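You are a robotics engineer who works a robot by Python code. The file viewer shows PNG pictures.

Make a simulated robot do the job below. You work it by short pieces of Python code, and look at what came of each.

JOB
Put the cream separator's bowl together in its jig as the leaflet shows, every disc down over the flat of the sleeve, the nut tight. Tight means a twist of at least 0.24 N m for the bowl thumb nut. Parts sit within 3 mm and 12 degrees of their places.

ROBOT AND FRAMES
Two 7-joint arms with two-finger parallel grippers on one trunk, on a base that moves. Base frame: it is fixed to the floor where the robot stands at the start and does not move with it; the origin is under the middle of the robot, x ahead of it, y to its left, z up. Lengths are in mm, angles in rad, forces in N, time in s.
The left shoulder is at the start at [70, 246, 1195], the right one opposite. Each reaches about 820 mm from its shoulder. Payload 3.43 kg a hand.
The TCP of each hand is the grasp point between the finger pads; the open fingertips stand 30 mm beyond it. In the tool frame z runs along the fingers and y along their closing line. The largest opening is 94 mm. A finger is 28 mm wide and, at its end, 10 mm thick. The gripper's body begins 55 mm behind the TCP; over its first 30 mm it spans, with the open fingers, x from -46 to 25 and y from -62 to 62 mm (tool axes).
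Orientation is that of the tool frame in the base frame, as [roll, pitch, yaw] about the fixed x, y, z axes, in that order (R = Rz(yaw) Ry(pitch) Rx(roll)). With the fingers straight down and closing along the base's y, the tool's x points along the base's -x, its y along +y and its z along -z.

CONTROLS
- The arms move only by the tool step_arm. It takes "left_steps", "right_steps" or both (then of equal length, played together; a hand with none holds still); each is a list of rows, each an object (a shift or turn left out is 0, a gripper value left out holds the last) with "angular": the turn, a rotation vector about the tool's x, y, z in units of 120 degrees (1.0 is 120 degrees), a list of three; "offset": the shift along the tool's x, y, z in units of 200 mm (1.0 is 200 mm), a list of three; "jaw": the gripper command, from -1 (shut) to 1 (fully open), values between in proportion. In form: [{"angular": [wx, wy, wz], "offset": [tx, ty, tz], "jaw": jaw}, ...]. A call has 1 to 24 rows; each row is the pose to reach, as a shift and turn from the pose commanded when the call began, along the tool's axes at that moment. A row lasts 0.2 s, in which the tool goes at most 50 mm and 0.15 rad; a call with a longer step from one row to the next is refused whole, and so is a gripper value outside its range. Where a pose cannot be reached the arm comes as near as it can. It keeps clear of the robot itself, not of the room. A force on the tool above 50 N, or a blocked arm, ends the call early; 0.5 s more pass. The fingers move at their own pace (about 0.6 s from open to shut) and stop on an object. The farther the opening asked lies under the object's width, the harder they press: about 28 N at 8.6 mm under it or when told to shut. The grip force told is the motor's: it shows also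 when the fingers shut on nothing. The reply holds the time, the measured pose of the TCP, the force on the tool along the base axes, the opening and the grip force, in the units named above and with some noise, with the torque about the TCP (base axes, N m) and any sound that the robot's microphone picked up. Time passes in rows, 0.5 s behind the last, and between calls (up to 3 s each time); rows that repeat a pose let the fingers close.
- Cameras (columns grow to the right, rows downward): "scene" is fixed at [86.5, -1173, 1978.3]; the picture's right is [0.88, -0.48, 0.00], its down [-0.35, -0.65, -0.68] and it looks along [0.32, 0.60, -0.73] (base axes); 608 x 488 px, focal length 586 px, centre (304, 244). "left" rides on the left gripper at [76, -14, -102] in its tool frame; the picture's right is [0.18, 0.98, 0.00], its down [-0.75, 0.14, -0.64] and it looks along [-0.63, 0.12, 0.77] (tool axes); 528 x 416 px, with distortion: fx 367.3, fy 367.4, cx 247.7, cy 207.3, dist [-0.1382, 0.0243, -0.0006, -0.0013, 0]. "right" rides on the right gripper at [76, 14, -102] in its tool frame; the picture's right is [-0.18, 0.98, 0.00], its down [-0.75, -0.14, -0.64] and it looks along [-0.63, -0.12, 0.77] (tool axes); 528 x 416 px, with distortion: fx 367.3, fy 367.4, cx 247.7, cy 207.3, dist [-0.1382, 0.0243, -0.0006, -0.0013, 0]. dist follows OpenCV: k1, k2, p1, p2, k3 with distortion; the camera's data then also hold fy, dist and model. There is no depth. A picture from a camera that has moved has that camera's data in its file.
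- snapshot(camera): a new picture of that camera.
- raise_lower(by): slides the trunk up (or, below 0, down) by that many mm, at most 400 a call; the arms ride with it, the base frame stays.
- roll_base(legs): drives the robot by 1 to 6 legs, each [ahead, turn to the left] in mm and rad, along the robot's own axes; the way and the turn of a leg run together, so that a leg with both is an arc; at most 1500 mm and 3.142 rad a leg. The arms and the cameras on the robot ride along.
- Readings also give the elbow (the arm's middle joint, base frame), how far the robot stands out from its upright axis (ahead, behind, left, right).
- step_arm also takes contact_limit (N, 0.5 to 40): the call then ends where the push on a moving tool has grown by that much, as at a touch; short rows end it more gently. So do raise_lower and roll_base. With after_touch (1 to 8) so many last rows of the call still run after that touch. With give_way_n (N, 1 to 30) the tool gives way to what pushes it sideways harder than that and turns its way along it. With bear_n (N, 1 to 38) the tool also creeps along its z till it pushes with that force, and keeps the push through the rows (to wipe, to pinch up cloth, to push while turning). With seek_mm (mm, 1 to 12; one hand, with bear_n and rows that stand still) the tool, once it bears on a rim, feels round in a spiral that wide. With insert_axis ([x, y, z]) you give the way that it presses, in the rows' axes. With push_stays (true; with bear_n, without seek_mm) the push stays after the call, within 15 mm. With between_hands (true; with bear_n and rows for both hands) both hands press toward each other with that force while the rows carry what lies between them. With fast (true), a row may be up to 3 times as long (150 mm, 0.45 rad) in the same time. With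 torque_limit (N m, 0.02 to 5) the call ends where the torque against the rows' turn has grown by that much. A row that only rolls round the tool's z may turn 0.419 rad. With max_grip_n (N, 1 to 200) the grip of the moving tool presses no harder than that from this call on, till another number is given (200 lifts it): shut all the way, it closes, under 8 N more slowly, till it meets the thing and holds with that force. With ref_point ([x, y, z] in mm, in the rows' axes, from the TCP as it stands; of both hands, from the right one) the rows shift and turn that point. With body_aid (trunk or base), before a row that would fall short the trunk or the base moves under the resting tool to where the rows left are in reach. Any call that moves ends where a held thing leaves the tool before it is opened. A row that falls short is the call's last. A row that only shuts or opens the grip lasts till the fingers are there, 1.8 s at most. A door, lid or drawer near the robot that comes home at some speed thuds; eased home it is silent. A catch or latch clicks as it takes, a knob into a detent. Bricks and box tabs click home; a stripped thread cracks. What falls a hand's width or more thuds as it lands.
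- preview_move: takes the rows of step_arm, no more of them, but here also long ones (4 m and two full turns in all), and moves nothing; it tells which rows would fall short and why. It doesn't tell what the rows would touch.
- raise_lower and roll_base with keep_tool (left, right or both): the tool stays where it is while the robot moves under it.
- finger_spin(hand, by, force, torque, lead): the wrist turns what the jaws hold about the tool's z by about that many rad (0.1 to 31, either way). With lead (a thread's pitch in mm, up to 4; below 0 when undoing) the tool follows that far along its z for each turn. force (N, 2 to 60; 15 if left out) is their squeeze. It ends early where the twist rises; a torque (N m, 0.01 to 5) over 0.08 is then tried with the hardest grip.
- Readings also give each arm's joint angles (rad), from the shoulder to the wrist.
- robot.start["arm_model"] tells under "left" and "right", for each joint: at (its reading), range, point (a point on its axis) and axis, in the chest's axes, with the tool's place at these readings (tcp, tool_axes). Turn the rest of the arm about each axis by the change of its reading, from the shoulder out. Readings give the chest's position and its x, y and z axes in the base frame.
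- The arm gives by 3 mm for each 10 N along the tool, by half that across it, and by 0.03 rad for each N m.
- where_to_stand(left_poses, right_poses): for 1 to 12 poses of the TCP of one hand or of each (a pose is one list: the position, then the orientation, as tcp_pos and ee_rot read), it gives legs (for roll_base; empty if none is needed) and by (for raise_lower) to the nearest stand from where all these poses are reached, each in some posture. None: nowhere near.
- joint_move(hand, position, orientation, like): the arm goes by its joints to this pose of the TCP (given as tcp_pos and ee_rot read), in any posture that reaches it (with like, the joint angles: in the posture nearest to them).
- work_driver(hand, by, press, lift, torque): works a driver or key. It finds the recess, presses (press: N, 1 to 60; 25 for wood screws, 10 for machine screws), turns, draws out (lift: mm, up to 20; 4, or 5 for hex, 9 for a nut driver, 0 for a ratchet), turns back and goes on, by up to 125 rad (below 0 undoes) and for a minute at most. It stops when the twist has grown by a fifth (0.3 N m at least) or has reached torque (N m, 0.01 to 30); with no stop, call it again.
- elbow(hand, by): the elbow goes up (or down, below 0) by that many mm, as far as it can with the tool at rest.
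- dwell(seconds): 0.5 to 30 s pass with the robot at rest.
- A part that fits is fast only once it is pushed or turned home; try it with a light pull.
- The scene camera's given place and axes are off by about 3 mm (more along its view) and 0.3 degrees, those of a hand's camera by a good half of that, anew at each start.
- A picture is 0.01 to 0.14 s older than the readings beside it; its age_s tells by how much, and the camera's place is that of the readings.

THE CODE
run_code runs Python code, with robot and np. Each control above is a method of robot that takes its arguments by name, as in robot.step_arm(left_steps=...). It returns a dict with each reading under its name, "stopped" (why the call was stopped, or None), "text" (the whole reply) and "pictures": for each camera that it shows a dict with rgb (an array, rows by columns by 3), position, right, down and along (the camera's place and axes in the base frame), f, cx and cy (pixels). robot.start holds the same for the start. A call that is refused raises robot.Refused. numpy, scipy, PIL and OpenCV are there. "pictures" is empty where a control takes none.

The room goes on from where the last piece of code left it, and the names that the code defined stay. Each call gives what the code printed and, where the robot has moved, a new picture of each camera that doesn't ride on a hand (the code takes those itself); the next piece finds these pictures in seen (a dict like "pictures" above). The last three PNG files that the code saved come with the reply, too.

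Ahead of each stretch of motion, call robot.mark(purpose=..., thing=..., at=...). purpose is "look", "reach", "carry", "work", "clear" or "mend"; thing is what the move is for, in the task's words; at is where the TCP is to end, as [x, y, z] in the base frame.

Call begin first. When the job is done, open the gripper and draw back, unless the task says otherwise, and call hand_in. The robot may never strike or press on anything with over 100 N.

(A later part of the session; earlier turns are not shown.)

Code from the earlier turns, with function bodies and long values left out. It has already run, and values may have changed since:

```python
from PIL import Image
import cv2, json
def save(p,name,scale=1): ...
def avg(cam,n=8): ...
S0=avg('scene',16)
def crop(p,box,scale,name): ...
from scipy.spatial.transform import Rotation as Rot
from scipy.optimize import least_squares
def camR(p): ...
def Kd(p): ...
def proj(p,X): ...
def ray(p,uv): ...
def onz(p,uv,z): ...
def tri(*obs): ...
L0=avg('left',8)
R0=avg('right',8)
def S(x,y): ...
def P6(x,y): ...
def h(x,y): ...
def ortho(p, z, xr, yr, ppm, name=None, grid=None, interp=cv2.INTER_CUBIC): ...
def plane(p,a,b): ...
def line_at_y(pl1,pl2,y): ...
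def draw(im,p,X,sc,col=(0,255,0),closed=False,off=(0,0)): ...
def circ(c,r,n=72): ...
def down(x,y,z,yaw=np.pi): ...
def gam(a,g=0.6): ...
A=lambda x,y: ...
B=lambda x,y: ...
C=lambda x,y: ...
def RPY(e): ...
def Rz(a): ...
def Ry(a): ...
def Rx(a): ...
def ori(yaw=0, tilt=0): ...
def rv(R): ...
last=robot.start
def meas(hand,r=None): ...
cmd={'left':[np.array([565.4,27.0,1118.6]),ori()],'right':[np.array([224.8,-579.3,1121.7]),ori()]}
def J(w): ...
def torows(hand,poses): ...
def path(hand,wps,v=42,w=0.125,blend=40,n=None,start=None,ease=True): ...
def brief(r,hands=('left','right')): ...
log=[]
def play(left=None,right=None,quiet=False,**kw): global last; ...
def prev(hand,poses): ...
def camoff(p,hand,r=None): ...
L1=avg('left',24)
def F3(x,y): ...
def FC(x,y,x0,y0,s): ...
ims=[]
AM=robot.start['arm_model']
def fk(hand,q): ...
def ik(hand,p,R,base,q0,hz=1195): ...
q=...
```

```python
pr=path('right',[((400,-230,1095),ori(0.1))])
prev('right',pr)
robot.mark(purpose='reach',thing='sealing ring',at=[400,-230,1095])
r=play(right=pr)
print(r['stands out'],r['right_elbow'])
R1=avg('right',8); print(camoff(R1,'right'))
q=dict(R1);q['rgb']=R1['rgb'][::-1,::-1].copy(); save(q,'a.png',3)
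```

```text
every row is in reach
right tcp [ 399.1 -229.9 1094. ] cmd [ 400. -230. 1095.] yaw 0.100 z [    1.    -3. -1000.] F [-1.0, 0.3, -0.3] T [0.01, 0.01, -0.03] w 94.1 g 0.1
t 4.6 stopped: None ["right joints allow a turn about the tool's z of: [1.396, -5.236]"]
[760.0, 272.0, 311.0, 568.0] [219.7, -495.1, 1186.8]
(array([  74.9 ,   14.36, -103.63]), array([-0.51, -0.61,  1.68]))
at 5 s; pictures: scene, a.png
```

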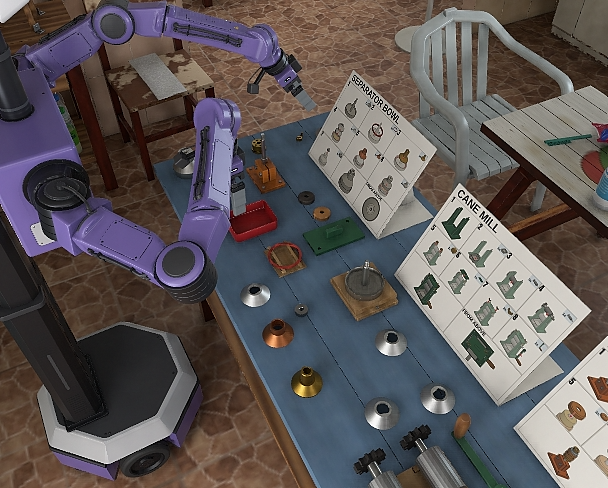

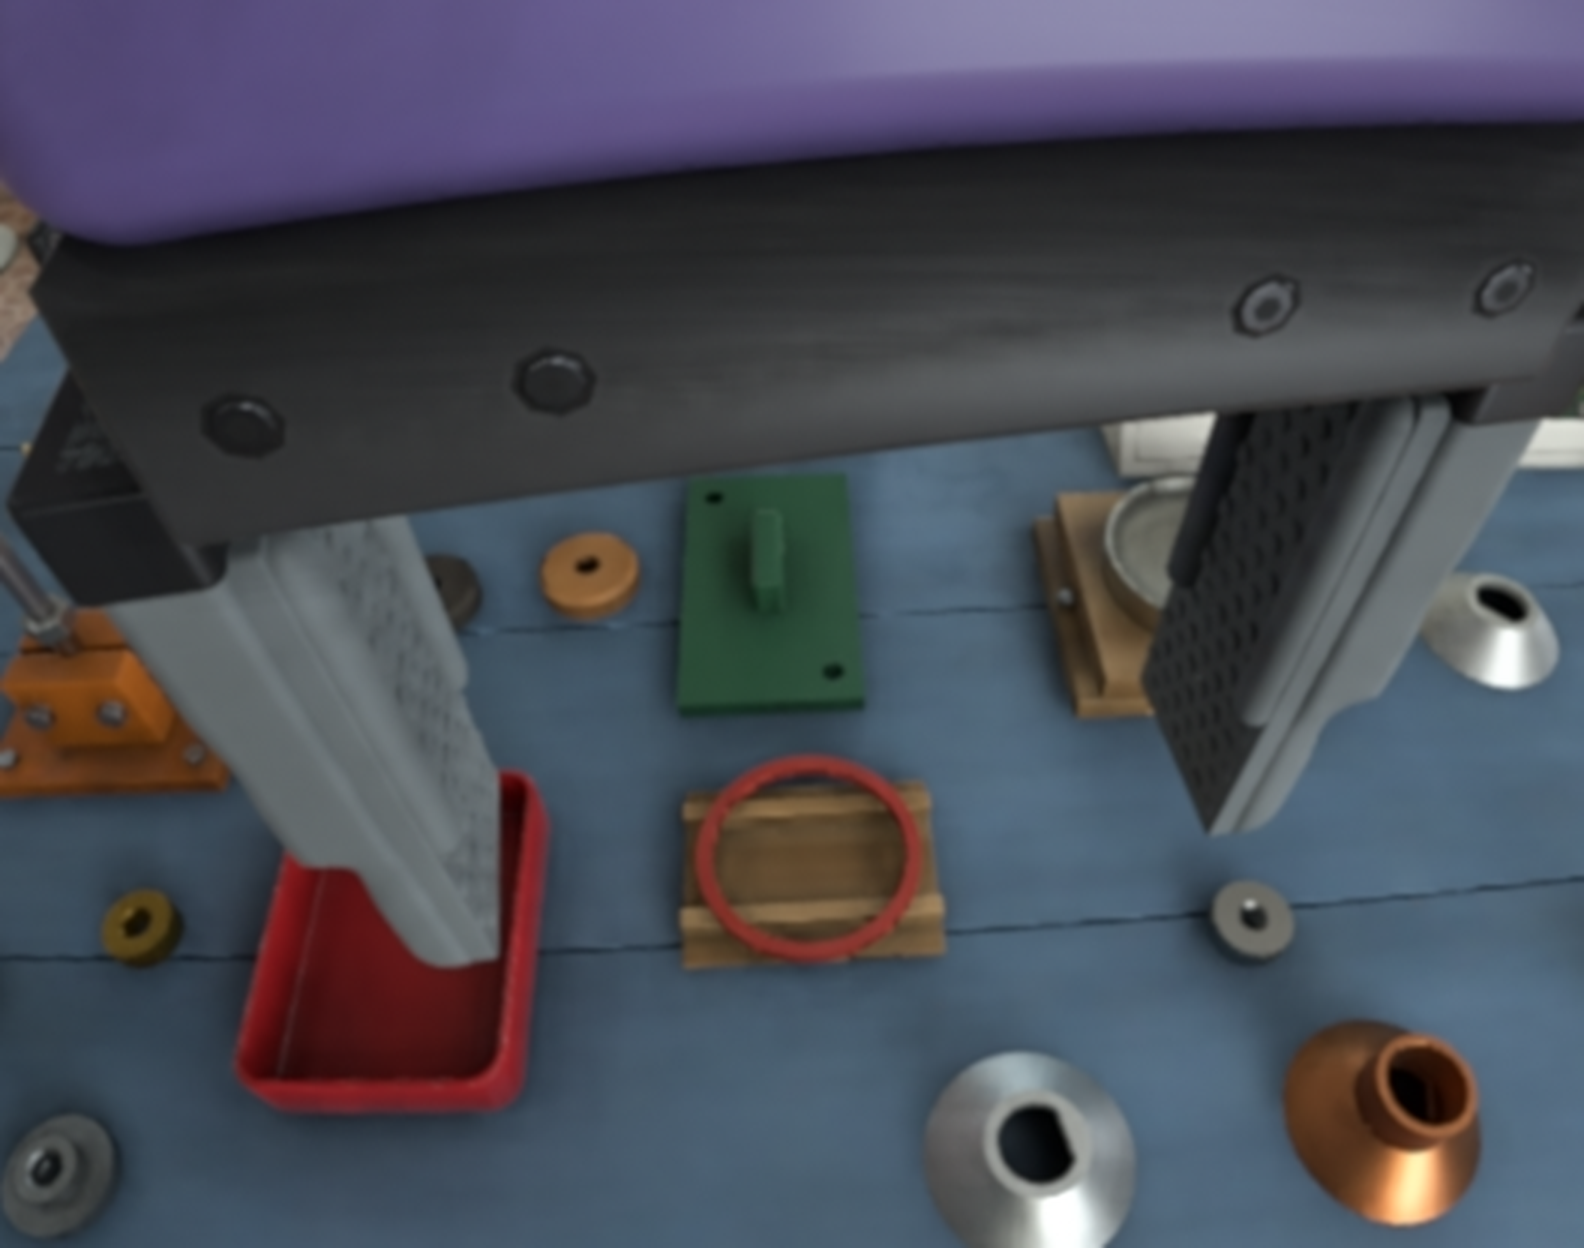

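```python
R1=avg('right',16);S1=avg('scene',12)
q=dict(S1);q['rgb']=gam(S1['rgb']);crop(q,(160,230,280,400),7,'a.png')
q=dict(R1);q['rgb']=gam(R1['rgb'][::-1,::-1].copy(),.8);crop(q,(300,285,510,416),7,'b.png')
Image.fromarray(np.hstack([ortho(p,812,(470,600),(-295,-165),5,None,10) for p in (R1,S1)])).save('c.png')
```

```text
at 5 s; pictures: a.png, b.png, c.png
```

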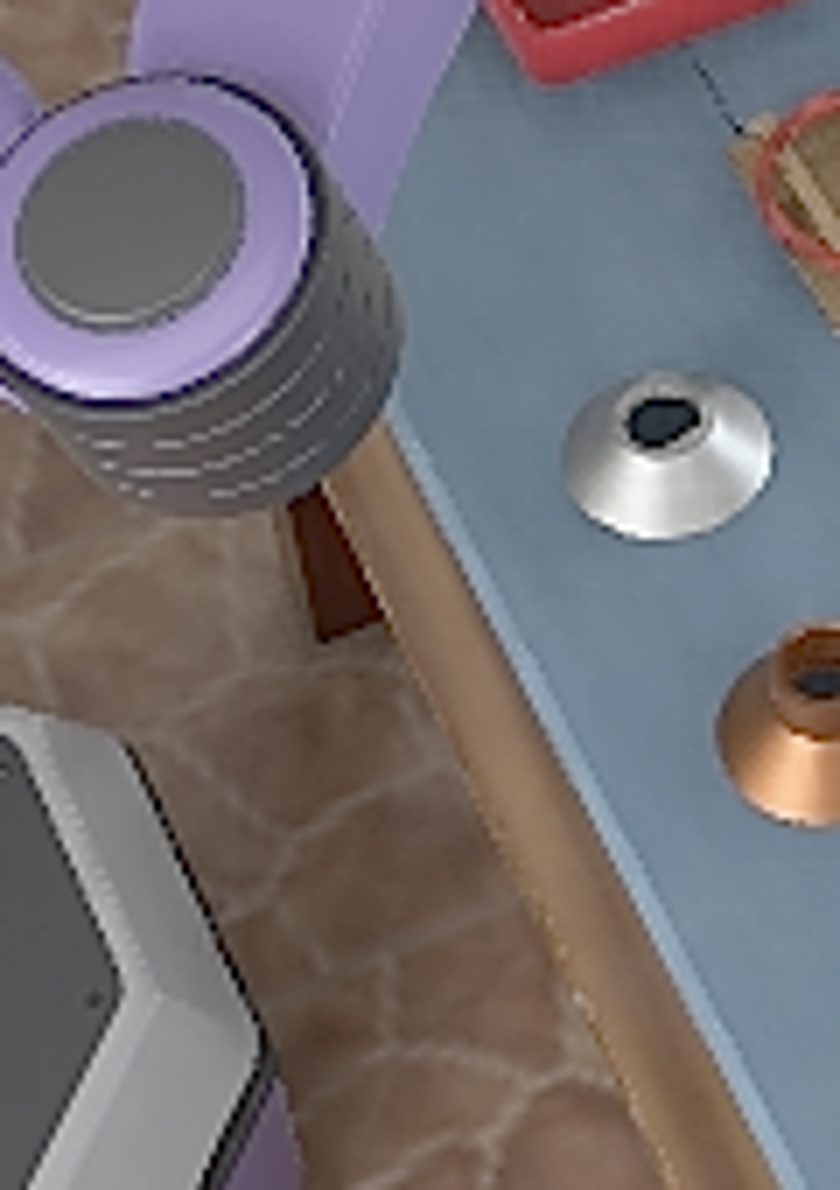

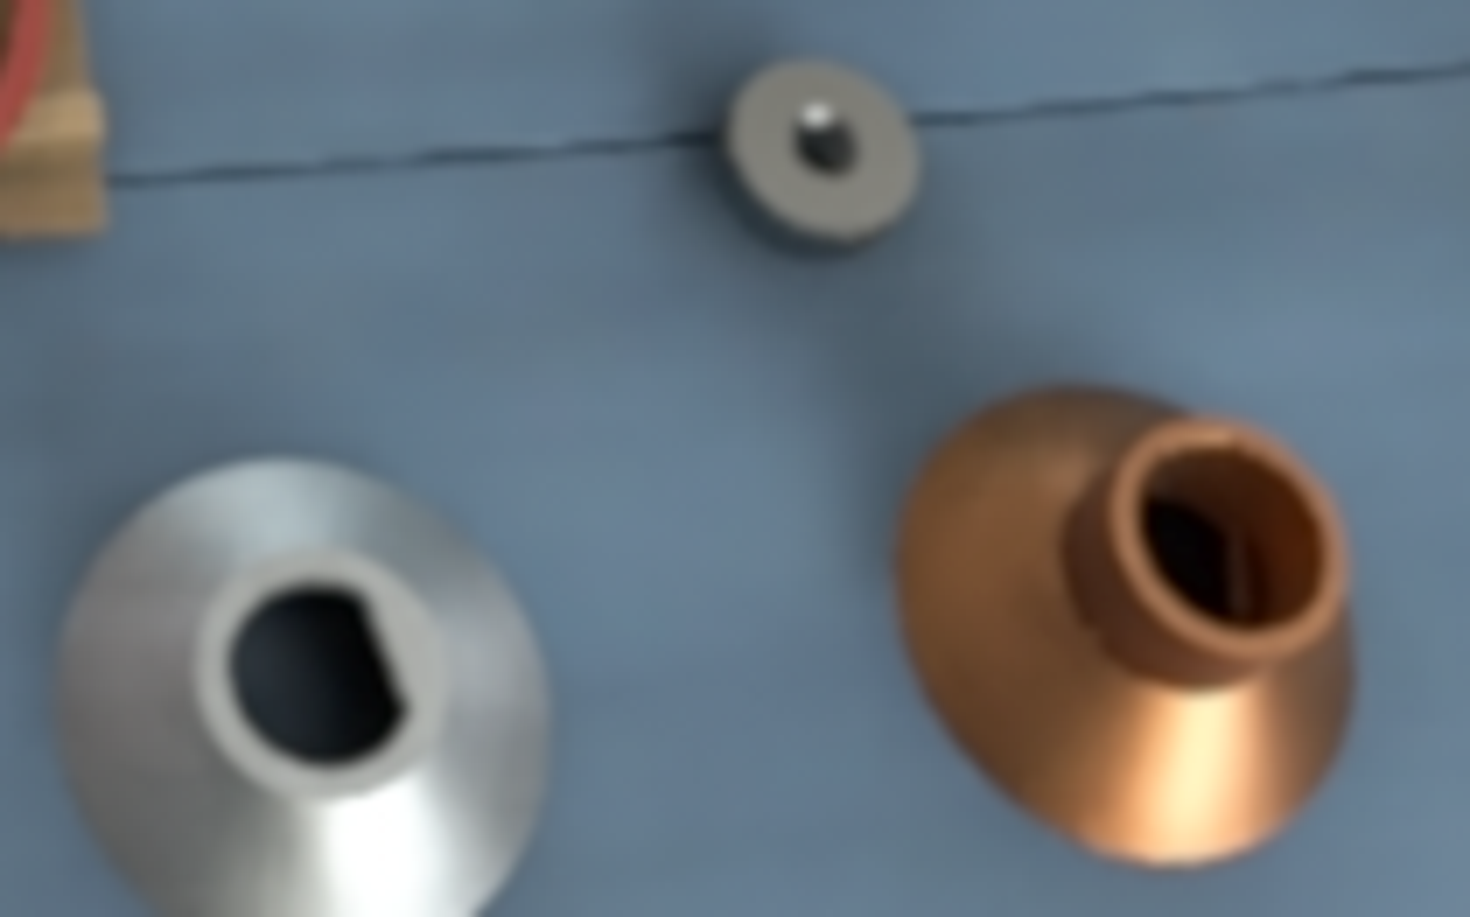

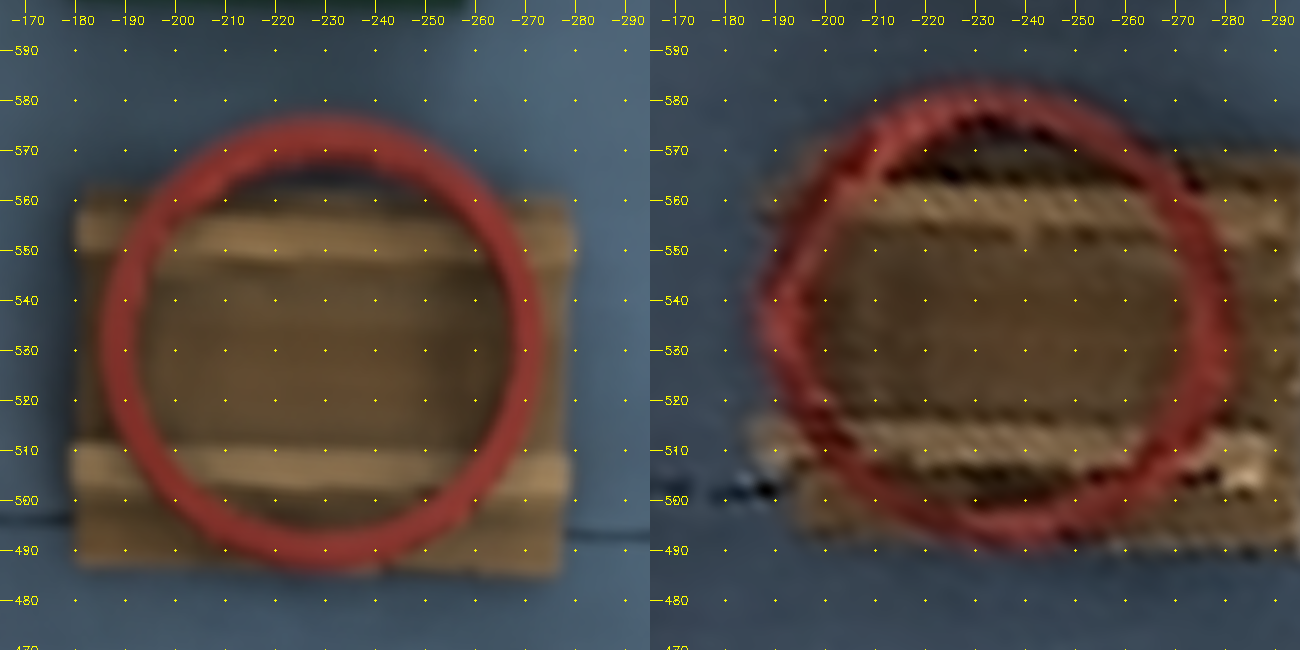

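```python
print('leg',onz(S1,[[160+318/7-.5,230+643/7-.5]],0))
base=np.array([0.,0,0])
def sync(hands=('left','right')):
    for hd in hands: cmd[hd]=list(meas(hd))
robot.mark(purpose='reach',thing='disc',at=[725,40,1095])
last=r=robot.roll_base(legs=[[62,0],[52,-0.95]],keep_tool='left')
print(r['text']); sync()
```

```text
leg [[397.32 249.37  -0.  ]]
time_s: 11.5
left_tcp_pos: [725.4, 36.7, 1095.1]
left_ee_rot: [-3.134, 0.582, 3.023]
left_force: [0.6, -0.1, -0.2]
left_ft_torque: [-0.02, -0.01, 0.0]
left_width: 94.0
left_grasp_force: 0.0
left_joint angles: [2.902, 0.061, -0.237, 2.107, -0.387, -0.272, 0.677]
left_elbow: [377.6, 132.5, 1467.7]
right_tcp_pos: [306.8, -415.6, 1093.8]
right_ee_rot: [3.14, 0.001, 2.678]
right_force: [0.1, -0.1, -0.7]
right_ft_torque: [0.01, 0.02, -0.02]
right_width: 94.1
right_grasp_force: 0.0
right_joint angles: [1.401, 1.122, 2.032, 2.189, -0.56, -2.37, 1.859]
right_elbow: [14.0, -543.5, 1185.6]
trunk travel left (down, up): [-776.0, 64.0]
robot x, y, heading: [91.2, -7.5, -0.563]
stands out: [561.0, 272.0, 441.0, 568.0]
chest position: [90.0, -8.9, 1196.2]
chest axes: [[0.8467, -0.5321, -0.0003], [0.5321, 0.8467, 0.0001], [0.0002, -0.0002, 1.0]]
cut short: leg 2
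at 11 s; pictures: scene
```

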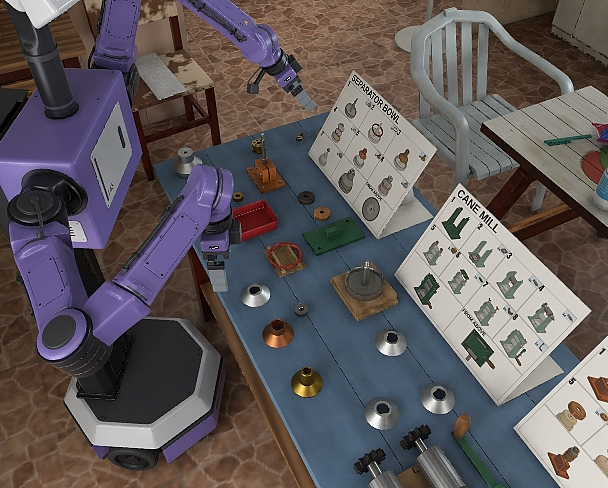

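```python
pl=path('left',[((800,160,1060),ori(-0.8,0.25)),((868,222,1005),ori(-np.pi/2))],blend=80)
print(len(pl)); prev('left',pl)
q=np.array(last['left_joint angles'])
for p,R,j in pl:
    q,e,pts=ik('left',p,R,(90,-9,-0.561),q); print(p,q,round(e,1),pts[3])
```

```text
15
every row is in reach
[ 731.13   46.17 1092.4 ] [ 2.9   0.14 -0.25  2.08 -0.42 -0.31  0.61] 0.0 [ 387.38  152.68 1465.49]
[ 741.45   63.23 1087.55] [ 2.91  0.28 -0.26  2.02 -0.46 -0.39  0.49] 0.0 [ 404.86  189.03 1456.76]
[ 752.91   82.17 1082.16] [ 2.92  0.43 -0.26  1.95 -0.48 -0.51  0.36] 0.0 [ 421.15  225.42 1441.88]
[ 764.37  101.12 1076.76] [ 2.92  0.56 -0.26  1.87 -0.47 -0.64  0.23] 0.0 [ 434.92  255.2  1423.6 ]
[ 775.86  120.03 1071.33] [ 2.9   0.67 -0.24  1.78 -0.46 -0.77  0.1 ] 0.0 [ 447.27  277.39 1404.01]
[ 787.79  138.06 1064.94] [ 2.87  0.76 -0.21  1.67 -0.43 -0.91 -0.03] 0.0 [ 460.02  291.56 1384.24]
[ 800.37  154.87 1057.21] [ 2.8   0.84 -0.16  1.55 -0.39 -1.04 -0.14] 0.0 [ 474.02  298.11 1364.88]
[ 809.65  166.03 1050.93] [ 2.73  0.87 -0.11  1.46 -0.38 -1.13 -0.25] 0.0 [ 484.02  298.88 1352.09]
[ 818.77  176.06 1044.34] [ 2.66  0.9  -0.05  1.38 -0.37 -1.2  -0.36] 0.0 [ 493.79  296.8  1340.48]
[ 828.18  185.54 1037.14] [ 2.58  0.91  0.01  1.29 -0.36 -1.27 -0.48] 0.0 [ 503.87  292.1  1329.17]
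[ 837.85  194.51 1029.38] [ 2.48  0.91  0.07  1.2  -0.34 -1.32 -0.6 ] 0.0 [ 514.14  285.05 1317.82]
[ 847.58  203.38 1021.52] [ 2.38  0.91  0.13  1.1  -0.32 -1.38 -0.72] 0.0 [ 524.2   276.31 1306.1 ]
[ 857.3   212.25 1013.65] [ 2.28  0.9   0.18  1.   -0.3  -1.43 -0.84] 0.0 [ 533.92  266.23 1293.49]
[ 864.6   218.9  1007.75] [ 2.2   0.88  0.22  0.92 -0.28 -1.47 -0.94] 0.0 [ 540.93  257.91 1283.05]
[ 868.  222. 1005.] [ 2.16  0.87  0.24  0.88 -0.27 -1.49 -0.98] 0.0 [ 544.1   253.81 1277.78]
at 11 s; pictures: scene
```

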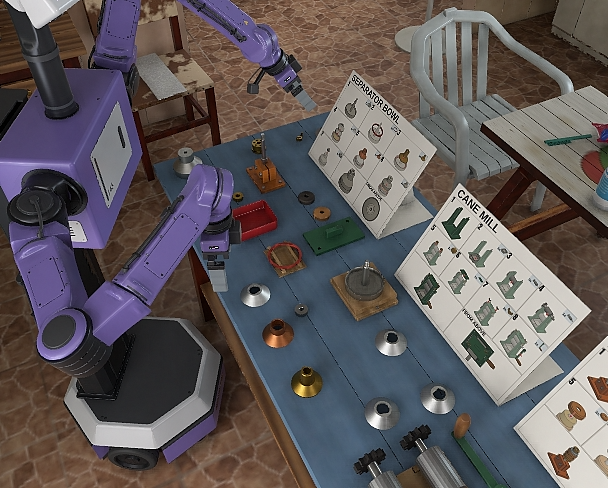

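```python
robot.mark(purpose='reach',thing='disc',at=[868,222,1005])
r=play(left=pl)
assert not r['stopped']
last=r=robot.roll_base(legs=[[24,-0.39]],keep_tool='left')
print(r['text']); sync()
L2=avg('left',12); print(camoff(L2,'left'))
q=dict(L2);q['rgb']=L2['rgb'][::-1,::-1].copy(); save(q,'a.png',2.5)
```

```text
left tcp [ 868.4  224.3 1005.2] cmd [ 868.  222. 1005.] yaw -1.574 z [   -4.     0. -1000.] F [0.6, 0.2, 0.3] T [0.03, -0.01, -0.02] w 94.0 g 0.1
t 14.9 stopped: None ["left joints allow a turn about the tool's z of: [2.269, -4.363]"]
time_s: 19.0
left_tcp_pos: [867.5, 226.8, 1003.8]
left_ee_rot: [-3.141, 0.001, 1.571]
left_force: [0.0, 0.2, 0.1]
left_ft_torque: [-0.04, -0.01, 0.03]
left_width: 94.0
left_grasp_force: 0.1
left_joint angles: [2.976, 0.918, -1.054, 1.237, 0.04, -1.197, -1.391]
left_elbow: [574.2, 169.9, 1344.5]
right_tcp_pos: [152.5, -482.5, 1093.2]
right_ee_rot: [3.139, -0.001, 2.29]
right_force: [-0.9, -0.3, 0.2]
right_ft_torque: [0.03, -0.01, -0.02]
right_width: 94.1
right_grasp_force: 0.0
right_joint angles: [1.419, 1.126, 2.012, 2.185, -0.564, -2.358, 1.847]
right_elbow: [-166.5, -491.2, 1184.1]
trunk travel left (down, up): [-776.0, 64.0]
robot x, y, heading: [106.6, -24.2, -0.953]
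stands out: [457.0, 272.0, 824.0, 568.0]
chest position: [108.2, -24.3, 1195.1]
chest axes: [[0.581, -0.8139, -0.0003], [0.8139, 0.581, -0.0003], [0.0004, -0.0001, 1.0]]
(array([  72.9 ,  -14.65, -104.26]), array([-0.58, -0.48,  1.32]))
at 19 s; pictures: scene, a.png
```

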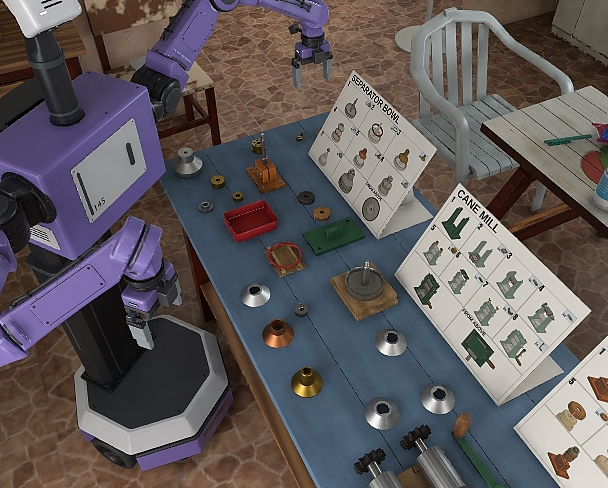

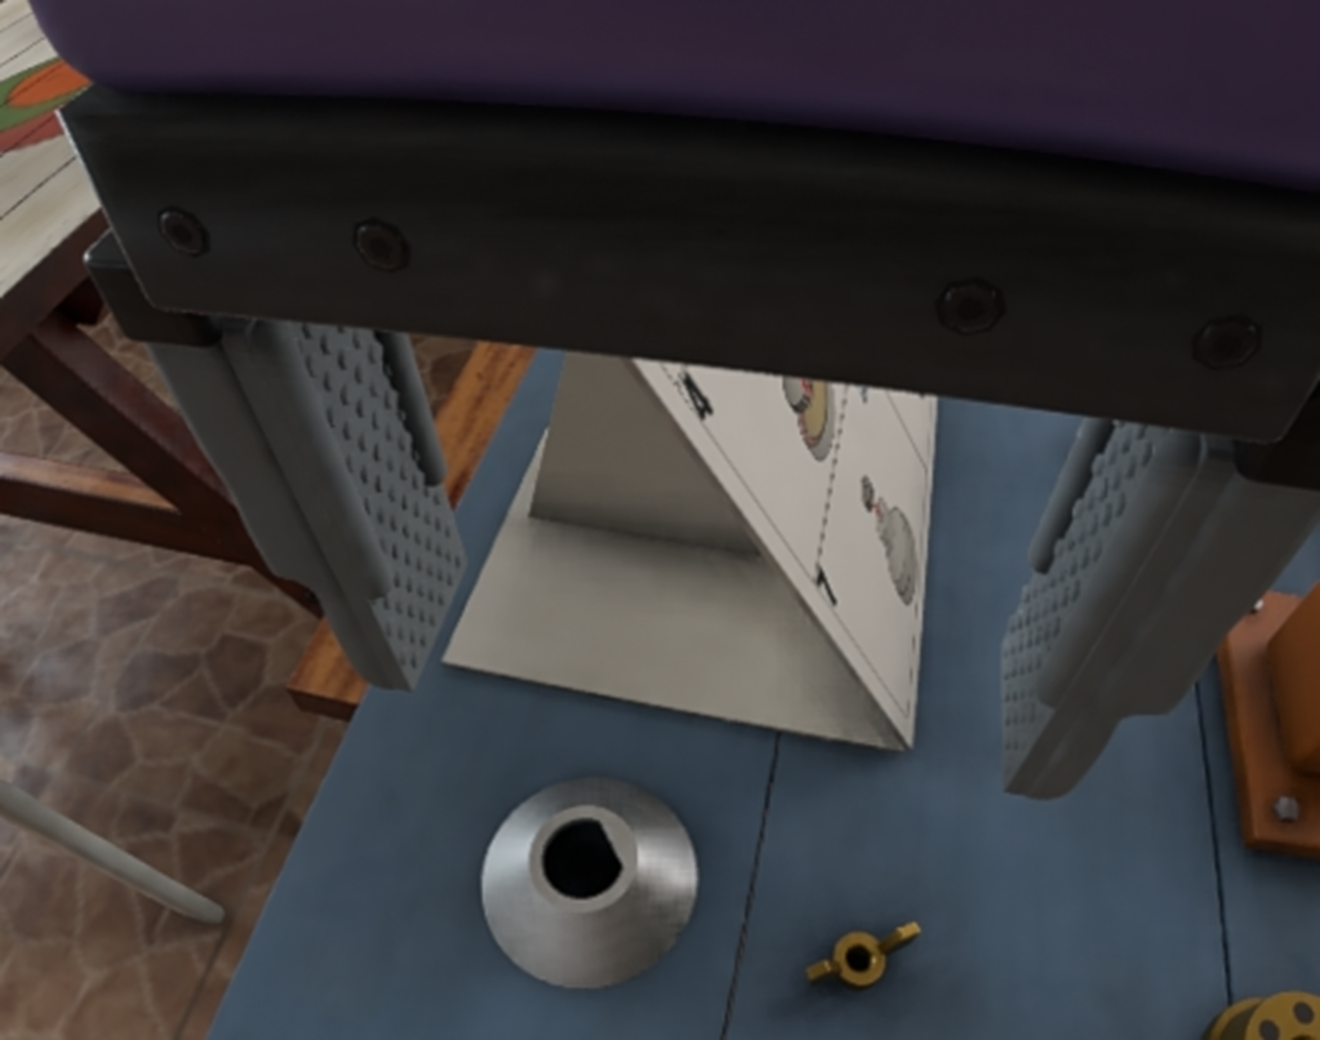

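```python
def fkw(hand,r):
    p,R,_=fk(hand,r[hand+'_joint angles']);Rc=np.array(r['chest axes']).T
    return Rc@p+r['chest position'],Rc@R
for nm,p,r_,hd in (('L0',L0,robot.start,'left'),('L1',L1,log[0],'left'),('L2',L2,last,'left'),('R0',R0,robot.start,'right'),('R1',R1,log[1],'right')):
    a,Ra=fkw(hd,r_);b,Rb=meas(hd,r_)
    print(nm,'read-fk',b-a,rv(Rb@Ra.T)*1000,'cam-fk world',p['position']-a-Ra@[76,-14 if hd=='left' else 14,-102],'cam in fk tool',Ra.T@(p['position']-a),rv(Ra.T@camR(p).T)*1000, rv(Rb.T@camR(p).T)*1000)
from scipy.ndimage import map_coordinates, gaussian_filter
def edges(p,X,rad=3.,sign=0,minmag=4,chan=None):
    """for a dense 3D curve X find subpixel edges along its picture normals"""
    uv=proj(p,X);t=np.gradient(uv,axis=0);t/=np.linalg.norm(t,axis=1)[:,None]+1e-9;n=np.c_[t[:,1],-t[:,0]]
    s=np.arange(-rad-1,rad+1.01,.1);im=p['rgb'].astype(float)
    if chan is not None: im=(im@np.array(chan,float))[...,None]
    pts=uv[:,None,:]+s[None,:,None]*n[:,None,:]
    pr=np.stack([sum(map_coordinates(im[...,c],[pts[...,1]+k*t[:,1,None],pts[...,0]+k*t[:,0,None]],order=3,mode='nearest') for k in (-.7,0,.7))/3 for c in range(im.shape[2])],-1)
    g=(pr[:,10:]-pr[:,:-10]);sm=s[5:-5]
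    m=np.linalg.norm(g,axis=2)/np.sqrt(g.shape[2]) if sign==0 else sign*g.mean(2)
    i=m.argmax(1);mag=m.max(1)
    ok=(mag>minmag)&(i>0)&(i<len(sm)-1)&(uv[:,0]>2)&(uv[:,0]<im.shape[1]-3)&(uv[:,1]>2)&(uv[:,1]<im.shape[0]-3)
    return uv+sm[i][:,None]*n,n,ok,mag
def arc(c,r,a0=0,a1=360,n=None):
    n=n or max(6,int(abs(a1-a0)/5));t=np.radians(np.linspace(a0,a1,n));return np.c_[c[0]+r*np.cos(t),c[1]+r*np.sin(t),np.full(n,c[2])]
def fit(model,x0,free,prior=None,rads=(4,2.5,1.5),verbose=True,minmag=4):
    """model(x)->list of (pic,curve[,opts]); x is a dict"""
    x=dict(x0)
    for rad in rads:
        E=[]
        for c in model(x):
            o=dict(rad=rad,minmag=minmag);o.update(c[2] if len(c)>2 else {});E.append(edges(c[0],c[1],**o))
        def f(v):
            y=dict(x);y.update(zip(free,v))
            res=[((proj(c[0],c[1])-e[0])*e[1]).sum(1)[e[2]] for c,e in zip(model(y),E)]
            if prior: res.append([(y[k]-m)/s_*.3 for k,(m,s_) in prior.items()])
            return np.concatenate(res)
        s=least_squares(f,[x[k] for k in free],loss='soft_l1',f_scale=.3);x.update(zip(free,s.x))
    if verbose: print({k:round(float(x[k]),2) for k in free},'rms %.2f n %d'%(np.sqrt(np.mean(s.fun**2)),len(s.fun)))
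    return x
def overlay(p,curves,name=None,sc=6,pad=12,flip=True,g=1.,box=None):
    uv=np.vstack([proj(p,c) for c in curves]);H_,W_=p['rgb'].shape[:2]
    x0,y0=np.maximum(uv.min(0)-pad,0).astype(int);x1,y1=np.minimum(uv.max(0)+pad,[W_,H_]).astype(int)
    if box: x0,y0,x1,y1=box
    im=cv2.resize(gam(p['rgb'][y0:y1,x0:x1],g),None,fx=sc,fy=sc,interpolation=cv2.INTER_CUBIC)
    for c in curves:
        for u in (proj(p,c)-[x0,y0]+.5)*sc-.5: cv2.circle(im,(int(round(u[0])),int(round(u[1]))),1,(0,255,0),-1)
    if flip and 'dist' in p: im=im[::-1,::-1].copy()
    if name: Image.fromarray(im).save(name)
    return im
def Dhole(c,r,d,phi):
    a=np.degrees(np.arccos(d/r));u=np.array([np.cos(np.radians(phi)),np.sin(np.radians(phi)),0]);v=np.array([-u[1],u[0],0]);hl=np.sqrt(r*r-d*d)
    return arc(c,r,phi+a+8,phi+360-a-8,40),np.array(c)+d*u+np.linspace(-.8*hl,.8*hl,14)[:,None]*v
Image.fromarray(np.hstack([ortho(L2,z,(860,955),(150,245),7,None,10) for z in (787,807)])).save('a.png')
```

```text
L0 read-fk [ 1.38  1.01 -0.07] [0.82 0.23 0.53] cam-fk world [0.48 0.16 2.17] cam in fk tool [  75.52  -13.84 -104.17] [-581.05 -482.33 1327.45] [-580.44 -483.23 1327.64]
L1 read-fk [ 0.96  1.08 -0.44] [ 0.46  2.26 -0.57] cam-fk world [-0.95 -0.21  0.02] cam in fk tool [  76.75  -14.33 -102.52] [-580.1  -482.52 1325.42] [-581.91 -484.1  1324.39]
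L2 read-fk [-0.15  1.75 -0.56] [ 0.64 -0.29 -1.65] cam-fk world [-0.7  -1.39  1.76] cam in fk tool [  74.61  -14.7  -103.75] [-579.1  -481.29 1324.41] [-579.6  -481.43 1322.6 ]
R0 read-fk [1.96 0.05 0.8 ] [ 0.71  0.02 -4.83] cam-fk world [ 2.1  -1.64  0.82] cam in fk tool [  73.9    12.35 -102.82] [-507.14 -610.83 1679.19] [-507.76 -609.76 1674.36]
R1 read-fk [-0.42 -0.46  0.01] [-0.94 -1.08  0.02] cam-fk world [0.52 0.1  1.55] cam in fk tool [  75.47   14.05 -103.55] [-507.88 -611.25 1675.92] [-507.77 -609.7  1676.5 ]
at 19 s; pictures: a.png
```

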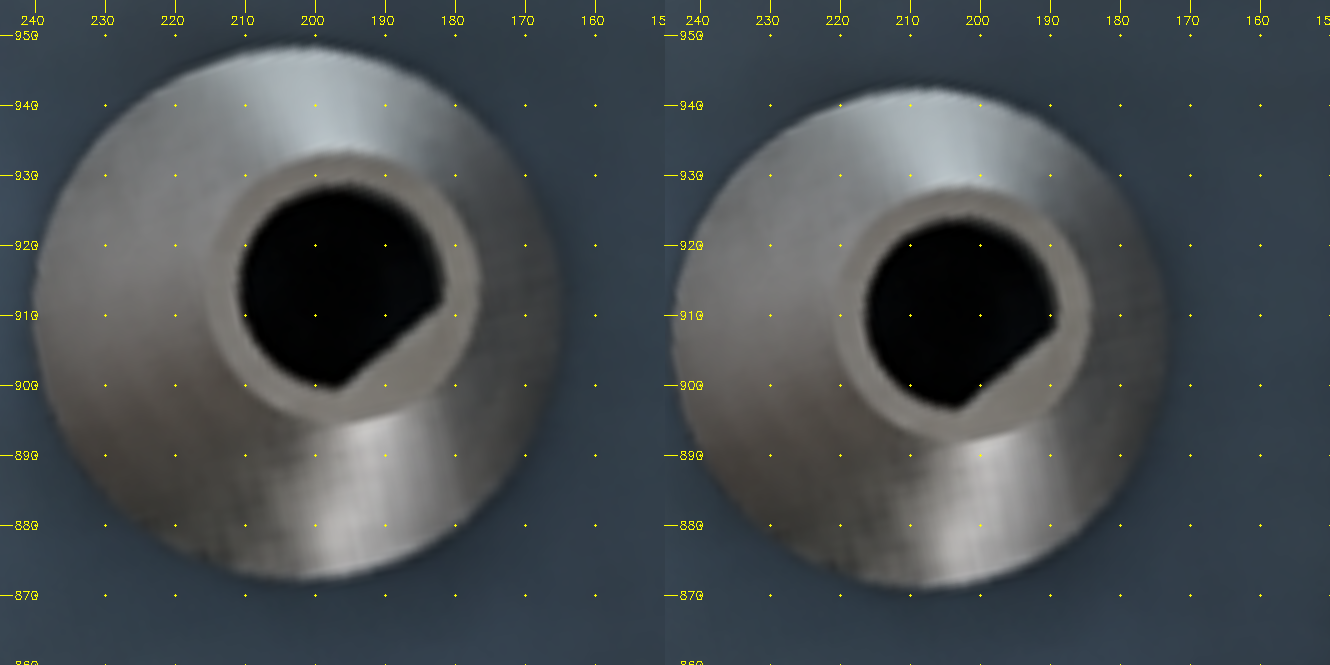

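```python
def onplane(p,uv,n,d):
    v=ray(p,uv);n=np.array(n,float);return p['position']+v*((d-p['position']@n)/(v@n))[:,None]
for y in (-600,-580): print('box',onplane(S0,[C(943,610),C(935,560),C(905,522),C(905,385),C(897,530)],[0,1,0],y)-[224.8,-579.3,1121.7])
F25=lambda x,y:np.array([528-x/2.5-.5,416-y/2.5-.5])
print('plate',onz(L2,[F25(443,661),F25(911,749)],785))
print('edge',onplane(L2,[F25(635,360),F25(770,560)],[np.cos(.52),0,-np.sin(.52)],805*np.cos(.52)-785*np.sin(.52)))
CAMT={}
for hd,pp,y in (('left',[(L0,robot.start),(L1,log[0]),(L2,last)],-14),('right',[(R0,robot.start),(R1,log[1])],14)):
    Rm=Rot.from_matrix([meas(hd,r_)[1].T@camR(p).T for p,r_ in pp]+[fkw(hd,r_)[1].T@camR(p).T for p,r_ in pp]).mean().as_matrix()
    CAMT[hd]=[np.array([76.,y,-102.5]),Rm]; print(Rm.T*100)
def intool(p,hd,pose=None):
    q=dict(p);t,Rm=CAMT[hd];P_,R_=pose if pose is not None else (np.zeros(3),np.eye(3))
    q['position']=P_+R_@t;M=(R_@Rm).T;q['right'],q['down'],q['along']=M;return q
tl=intool(L2,'left');tr=intool(R1,'right')
def fing(w): return [np.array([[x,s*w/2,30] for x in np.linspace(-14,14,15)]+[[e,s*w/2,z] for e in (-14,14) for z in np.linspace(0,30,11)]) for s in (-1,1)]
overlay(tl,fing(94),'a.png',5,25,g=.7);overlay(tr,fing(94),'b.png',5,25,g=.7);
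```

```text
box [[ 43.11 -20.7   76.88]
 [ 42.73 -20.7  110.45]
 [ 32.77 -20.7  140.5 ]
 [ 40.79 -20.7  215.99]
 [ 29.05 -20.7  137.7 ]]
box [[ 49.44  -0.7   49.66]
 [ 49.05  -0.7   84.4 ]
 [ 38.74  -0.7  115.51]
 [ 47.04  -0.7  193.63]
 [ 34.89  -0.7  112.61]]
plate [[992.6  127.73 785.  ]
 [801.57 131.01 785.  ]]
edge [[902.65 124.77 955.56]
 [863.18 128.74 886.61]]
[[ 18.38  98.3    0.04]
 [-75.32  14.11 -64.25]
 [-63.16  11.78  76.63]]
[[-18.45  98.28  -0.08]
 [-75.22 -14.17 -64.35]
 [-63.25 -11.81  76.55]]
at 19 s; pictures: a.png, b.png
```

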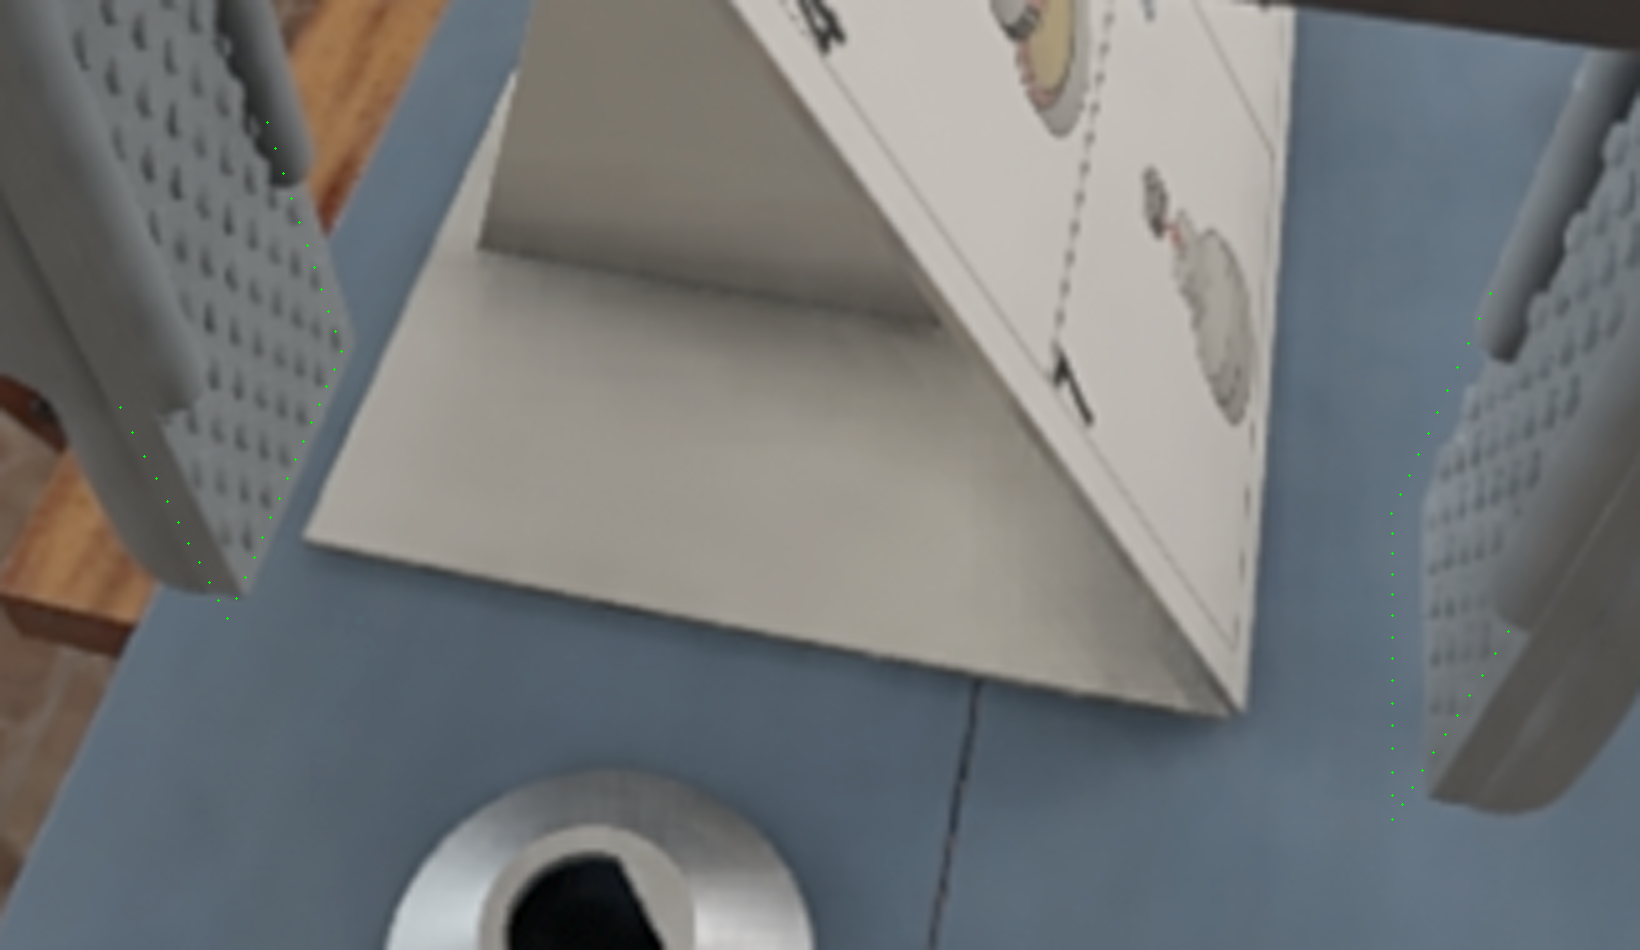

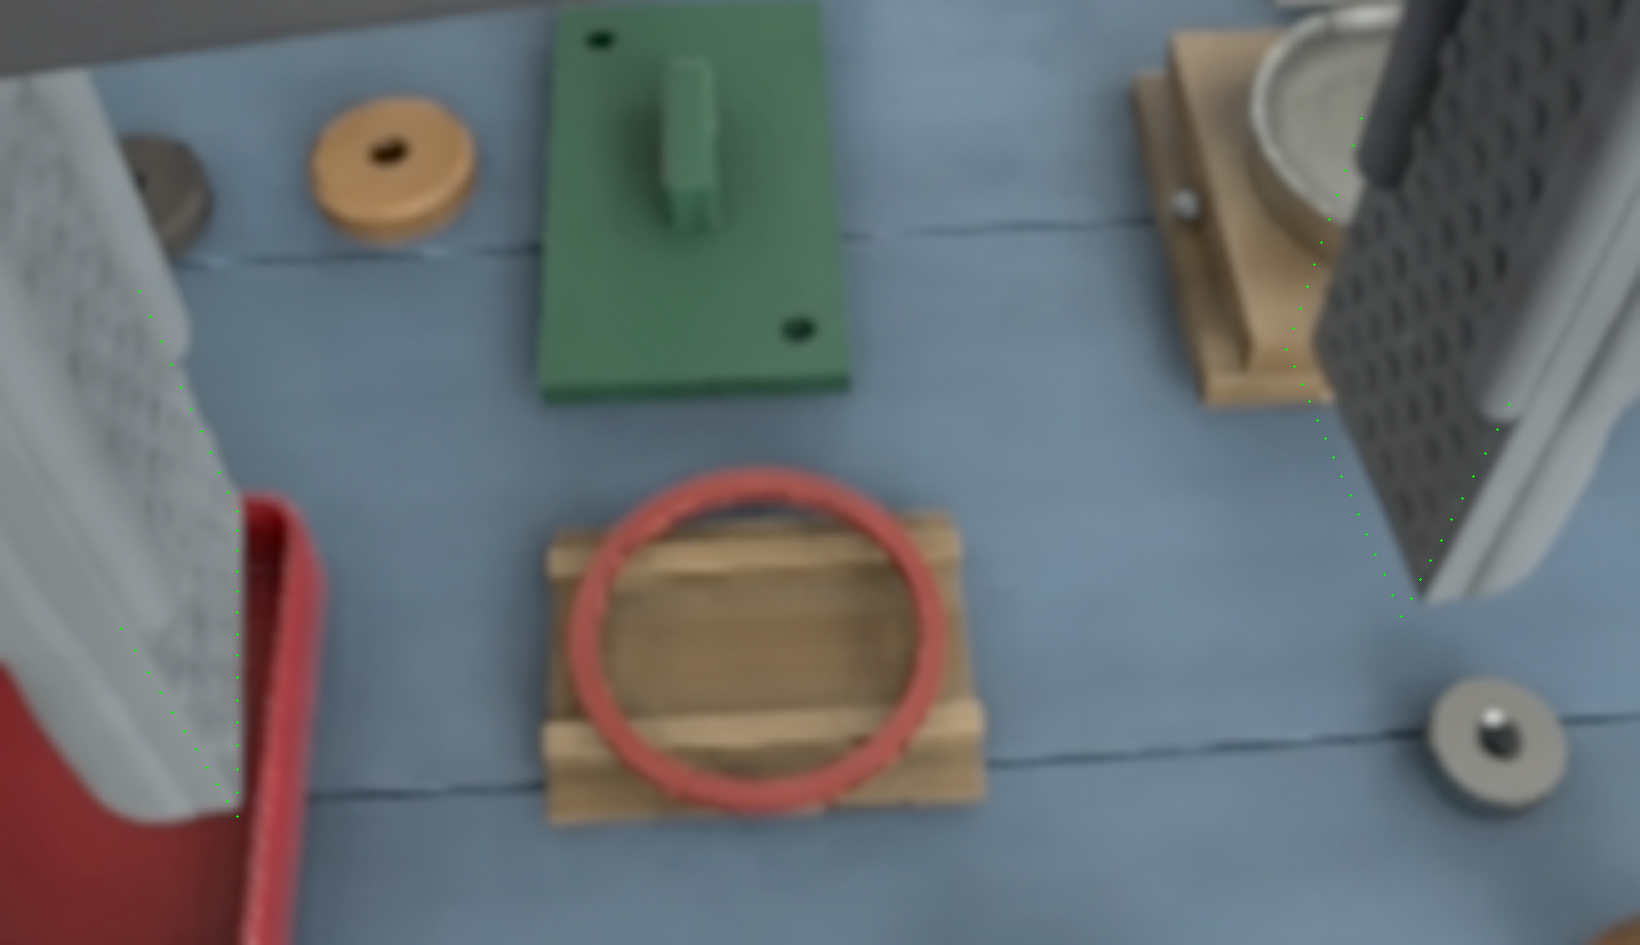

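```python
def boxof(p,curves,pad):
    uv=np.vstack([proj(p,c) for c in curves]);H_,W_=p['rgb'].shape[:2]
    return np.r_[np.maximum(uv.min(0)-pad,0).astype(int),np.minimum(uv.max(0)+pad,[W_,H_]).astype(int)]
def unflip(box,sc,pts): return np.array([[box[2]-x/sc-.5,box[3]-y/sc-.5] for x,y in pts])
obs={'left':unflip(boxof(tl,fing(94),25),5,[(246,597),(354,337),(1428,797),(1422,505)]),'right':unflip(boxof(tr,fing(94),25),5,[(239,805),(246,497),(1426,601),(1314,340)])}
for hd,p in (('left',tl),('right',tr)):
    def f(v):
        q=dict(p);q['position']=v[:3];X=[[v[3],47,30],[-v[3],47,30],[v[3],-47,30],[-v[3],-47,30]]
        return (proj(q,X)-obs[hd]).ravel()
    s=least_squares(f,np.r_[CAMT[hd][0],13.]);print(hd,s.x,s.fun)
```

```text
left [ 76.27 -12.05 -99.65  13.34] [ 0.13  0.14 -0.09 -0.5   0.18 -0.08 -0.25  0.41]
right [ 75.09  15.19 -99.31  13.66] [-0.79  0.09  0.77 -0.83 -0.39  0.08  0.56  0.7 ]
at 19 s; pictures: none, as the robot has not moved
```

```python
CAMT['left'][0]=np.array([77.3,-12.2,-102.]);CAMT['right'][0]=np.array([76.3,15.3,-101.8])
NOM={'left':np.array([76.,-14.2,-102.6]),'right':np.array([76.,14.2,-102.6])}
def fused(hd,r,p=None):
    a,Ra=fkw(hd,r);b,Rb=meas(hd,r);Ps=[a,b];Rs=[Ra,Rb]
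    if p is not None:
        Rc=camR(p).T@CAMT[hd][1].T;Rs.append(Rc);Ps.append(p['position']-Rc@NOM[hd])
    return np.mean(Ps,0),Rot.from_matrix(Rs).mean().as_matrix()
def cal(p,hd,r):
    q=intool(p,hd,fused(hd,r,p));q['pose']=fused(hd,r,p);q['hand']=hd;return q
cL0=cal(L0,'left',robot.start);cL1=cal(L1,'left',log[0]);cL2=cal(L2,'left',last);cR0=cal(R0,'right',robot.start);cR1=cal(R1,'right',log[1])
for z in (778,787):
    for nm,p,c0,a in (('L0',cL0,(905+(787-z)*.96,197.5+(787-z)*.42),(40,320)),('L2',cL2,(912.3,205-(787-z)*.3),(0,360)),('R0',cR0,(414+(787-z)*.6,-305+(787-z)*.6),(100,350)),('R1',cR1,(414,-303),(-130,130))):
        print(z,nm,end=' ');x=fit(lambda x:[(p,arc((x['x'],x['y'],z),x['r'],*a))],dict(x=c0[0],y=c0[1],r=38),['x','y','r'],rads=(6,4,2,1.5))
```

```text
778 L0 {'x': 913.59, 'y': 201.61, 'r': 38.59} rms 0.28 n 56
778 L2 {'x': 913.95, 'y': 202.77, 'r': 38.59} rms 0.26 n 69
778 R0 {'x': 417.97, 'y': -298.61, 'r': 38.88} rms 0.22 n 49
778 R1 {'x': 416.08, 'y': -299.54, 'r': 38.76} rms 0.19 n 46
787 L0 {'x': 904.92, 'y': 197.8, 'r': 37.79} rms 0.27 n 56
787 L2 {'x': 912.34, 'y': 205.51, 'r': 37.54} rms 0.26 n 69
787 R0 {'x': 412.53, 'y': -304.0, 'r': 38.1} rms 0.22 n 49
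787 R1 {'x': 414.05, 'y': -297.86, 'r': 37.93} rms 0.19 n 46
at 19 s; pictures: none, as the robot has not moved
```

```python
cmd['left']=[cL2['pose'][0].copy(),cL2['pose'][1].copy()]; print(cmd['left'][0],rv(cmd['left'][1]@ori(-np.pi/2).T)*1000)
pl=path('left',[((908,206,920),ori(-np.pi/2),J(92)),((913.8,202.4,832),None,J(90))],v=36,blend=60)
prev('left',pl+[(np.array([913.8,202.4,806]),ori(-np.pi/2),None)])
```

```text
[ 867.44  225.22 1004.52] [-0.95  0.97  1.68]
every row is in reach
at 19 s; pictures: scene
```

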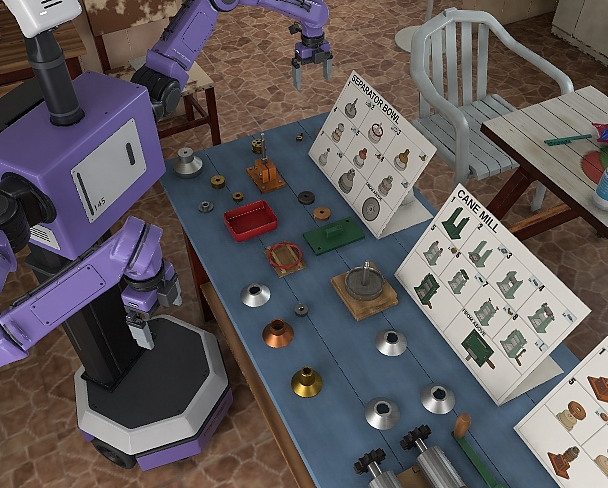

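```python
cmd['left'][1]=ori(-np.pi/2)
robot.mark(purpose='reach',thing='disc',at=[914,202,808])
r=play(left=pl)
def look(hd,n=10):
    p=avg(hd,n);q=cal(p,hd,last);q['raw']=p;q['cmd']=(cmd[hd][0].copy(),cmd[hd][1].copy())
    print(hd,'fused-cmd',q['pose'][0]-cmd[hd][0],rv(q['pose'][1]@cmd[hd][1].T)*1000);return q
def show(p,name,sc=2.5,g=1.):
    q=dict(p);q['rgb']=gam(p['rgb'][::-1,::-1].copy(),g); save(q,name,sc)
L3=look('left');show(L3,'a.png',3,.8);print(r['left_joint angles'],r['chest position'])
```

```text
left tcp [913.5 201.6 831.6] cmd [913.8 202.4 832. ] yaw -1.568 z [   -3.    -5. -1000.] F [0.1, 0.1, -0.3] T [0.0, -0.01, -0.02] w 91.1 g 0.2
t 21.6 stopped: None ["left joints allow a turn about the tool's z of: [1.745, -4.712]"]
left fused-cmd [-0.68 -0.53  0.18] [-3.96  1.32  2.17]
[1.82, 1.253, -0.058, 0.696, 0.094, -1.131, -1.436] [107.9, -24.2, 1195.5]
at 22 s; pictures: scene, a.png
```

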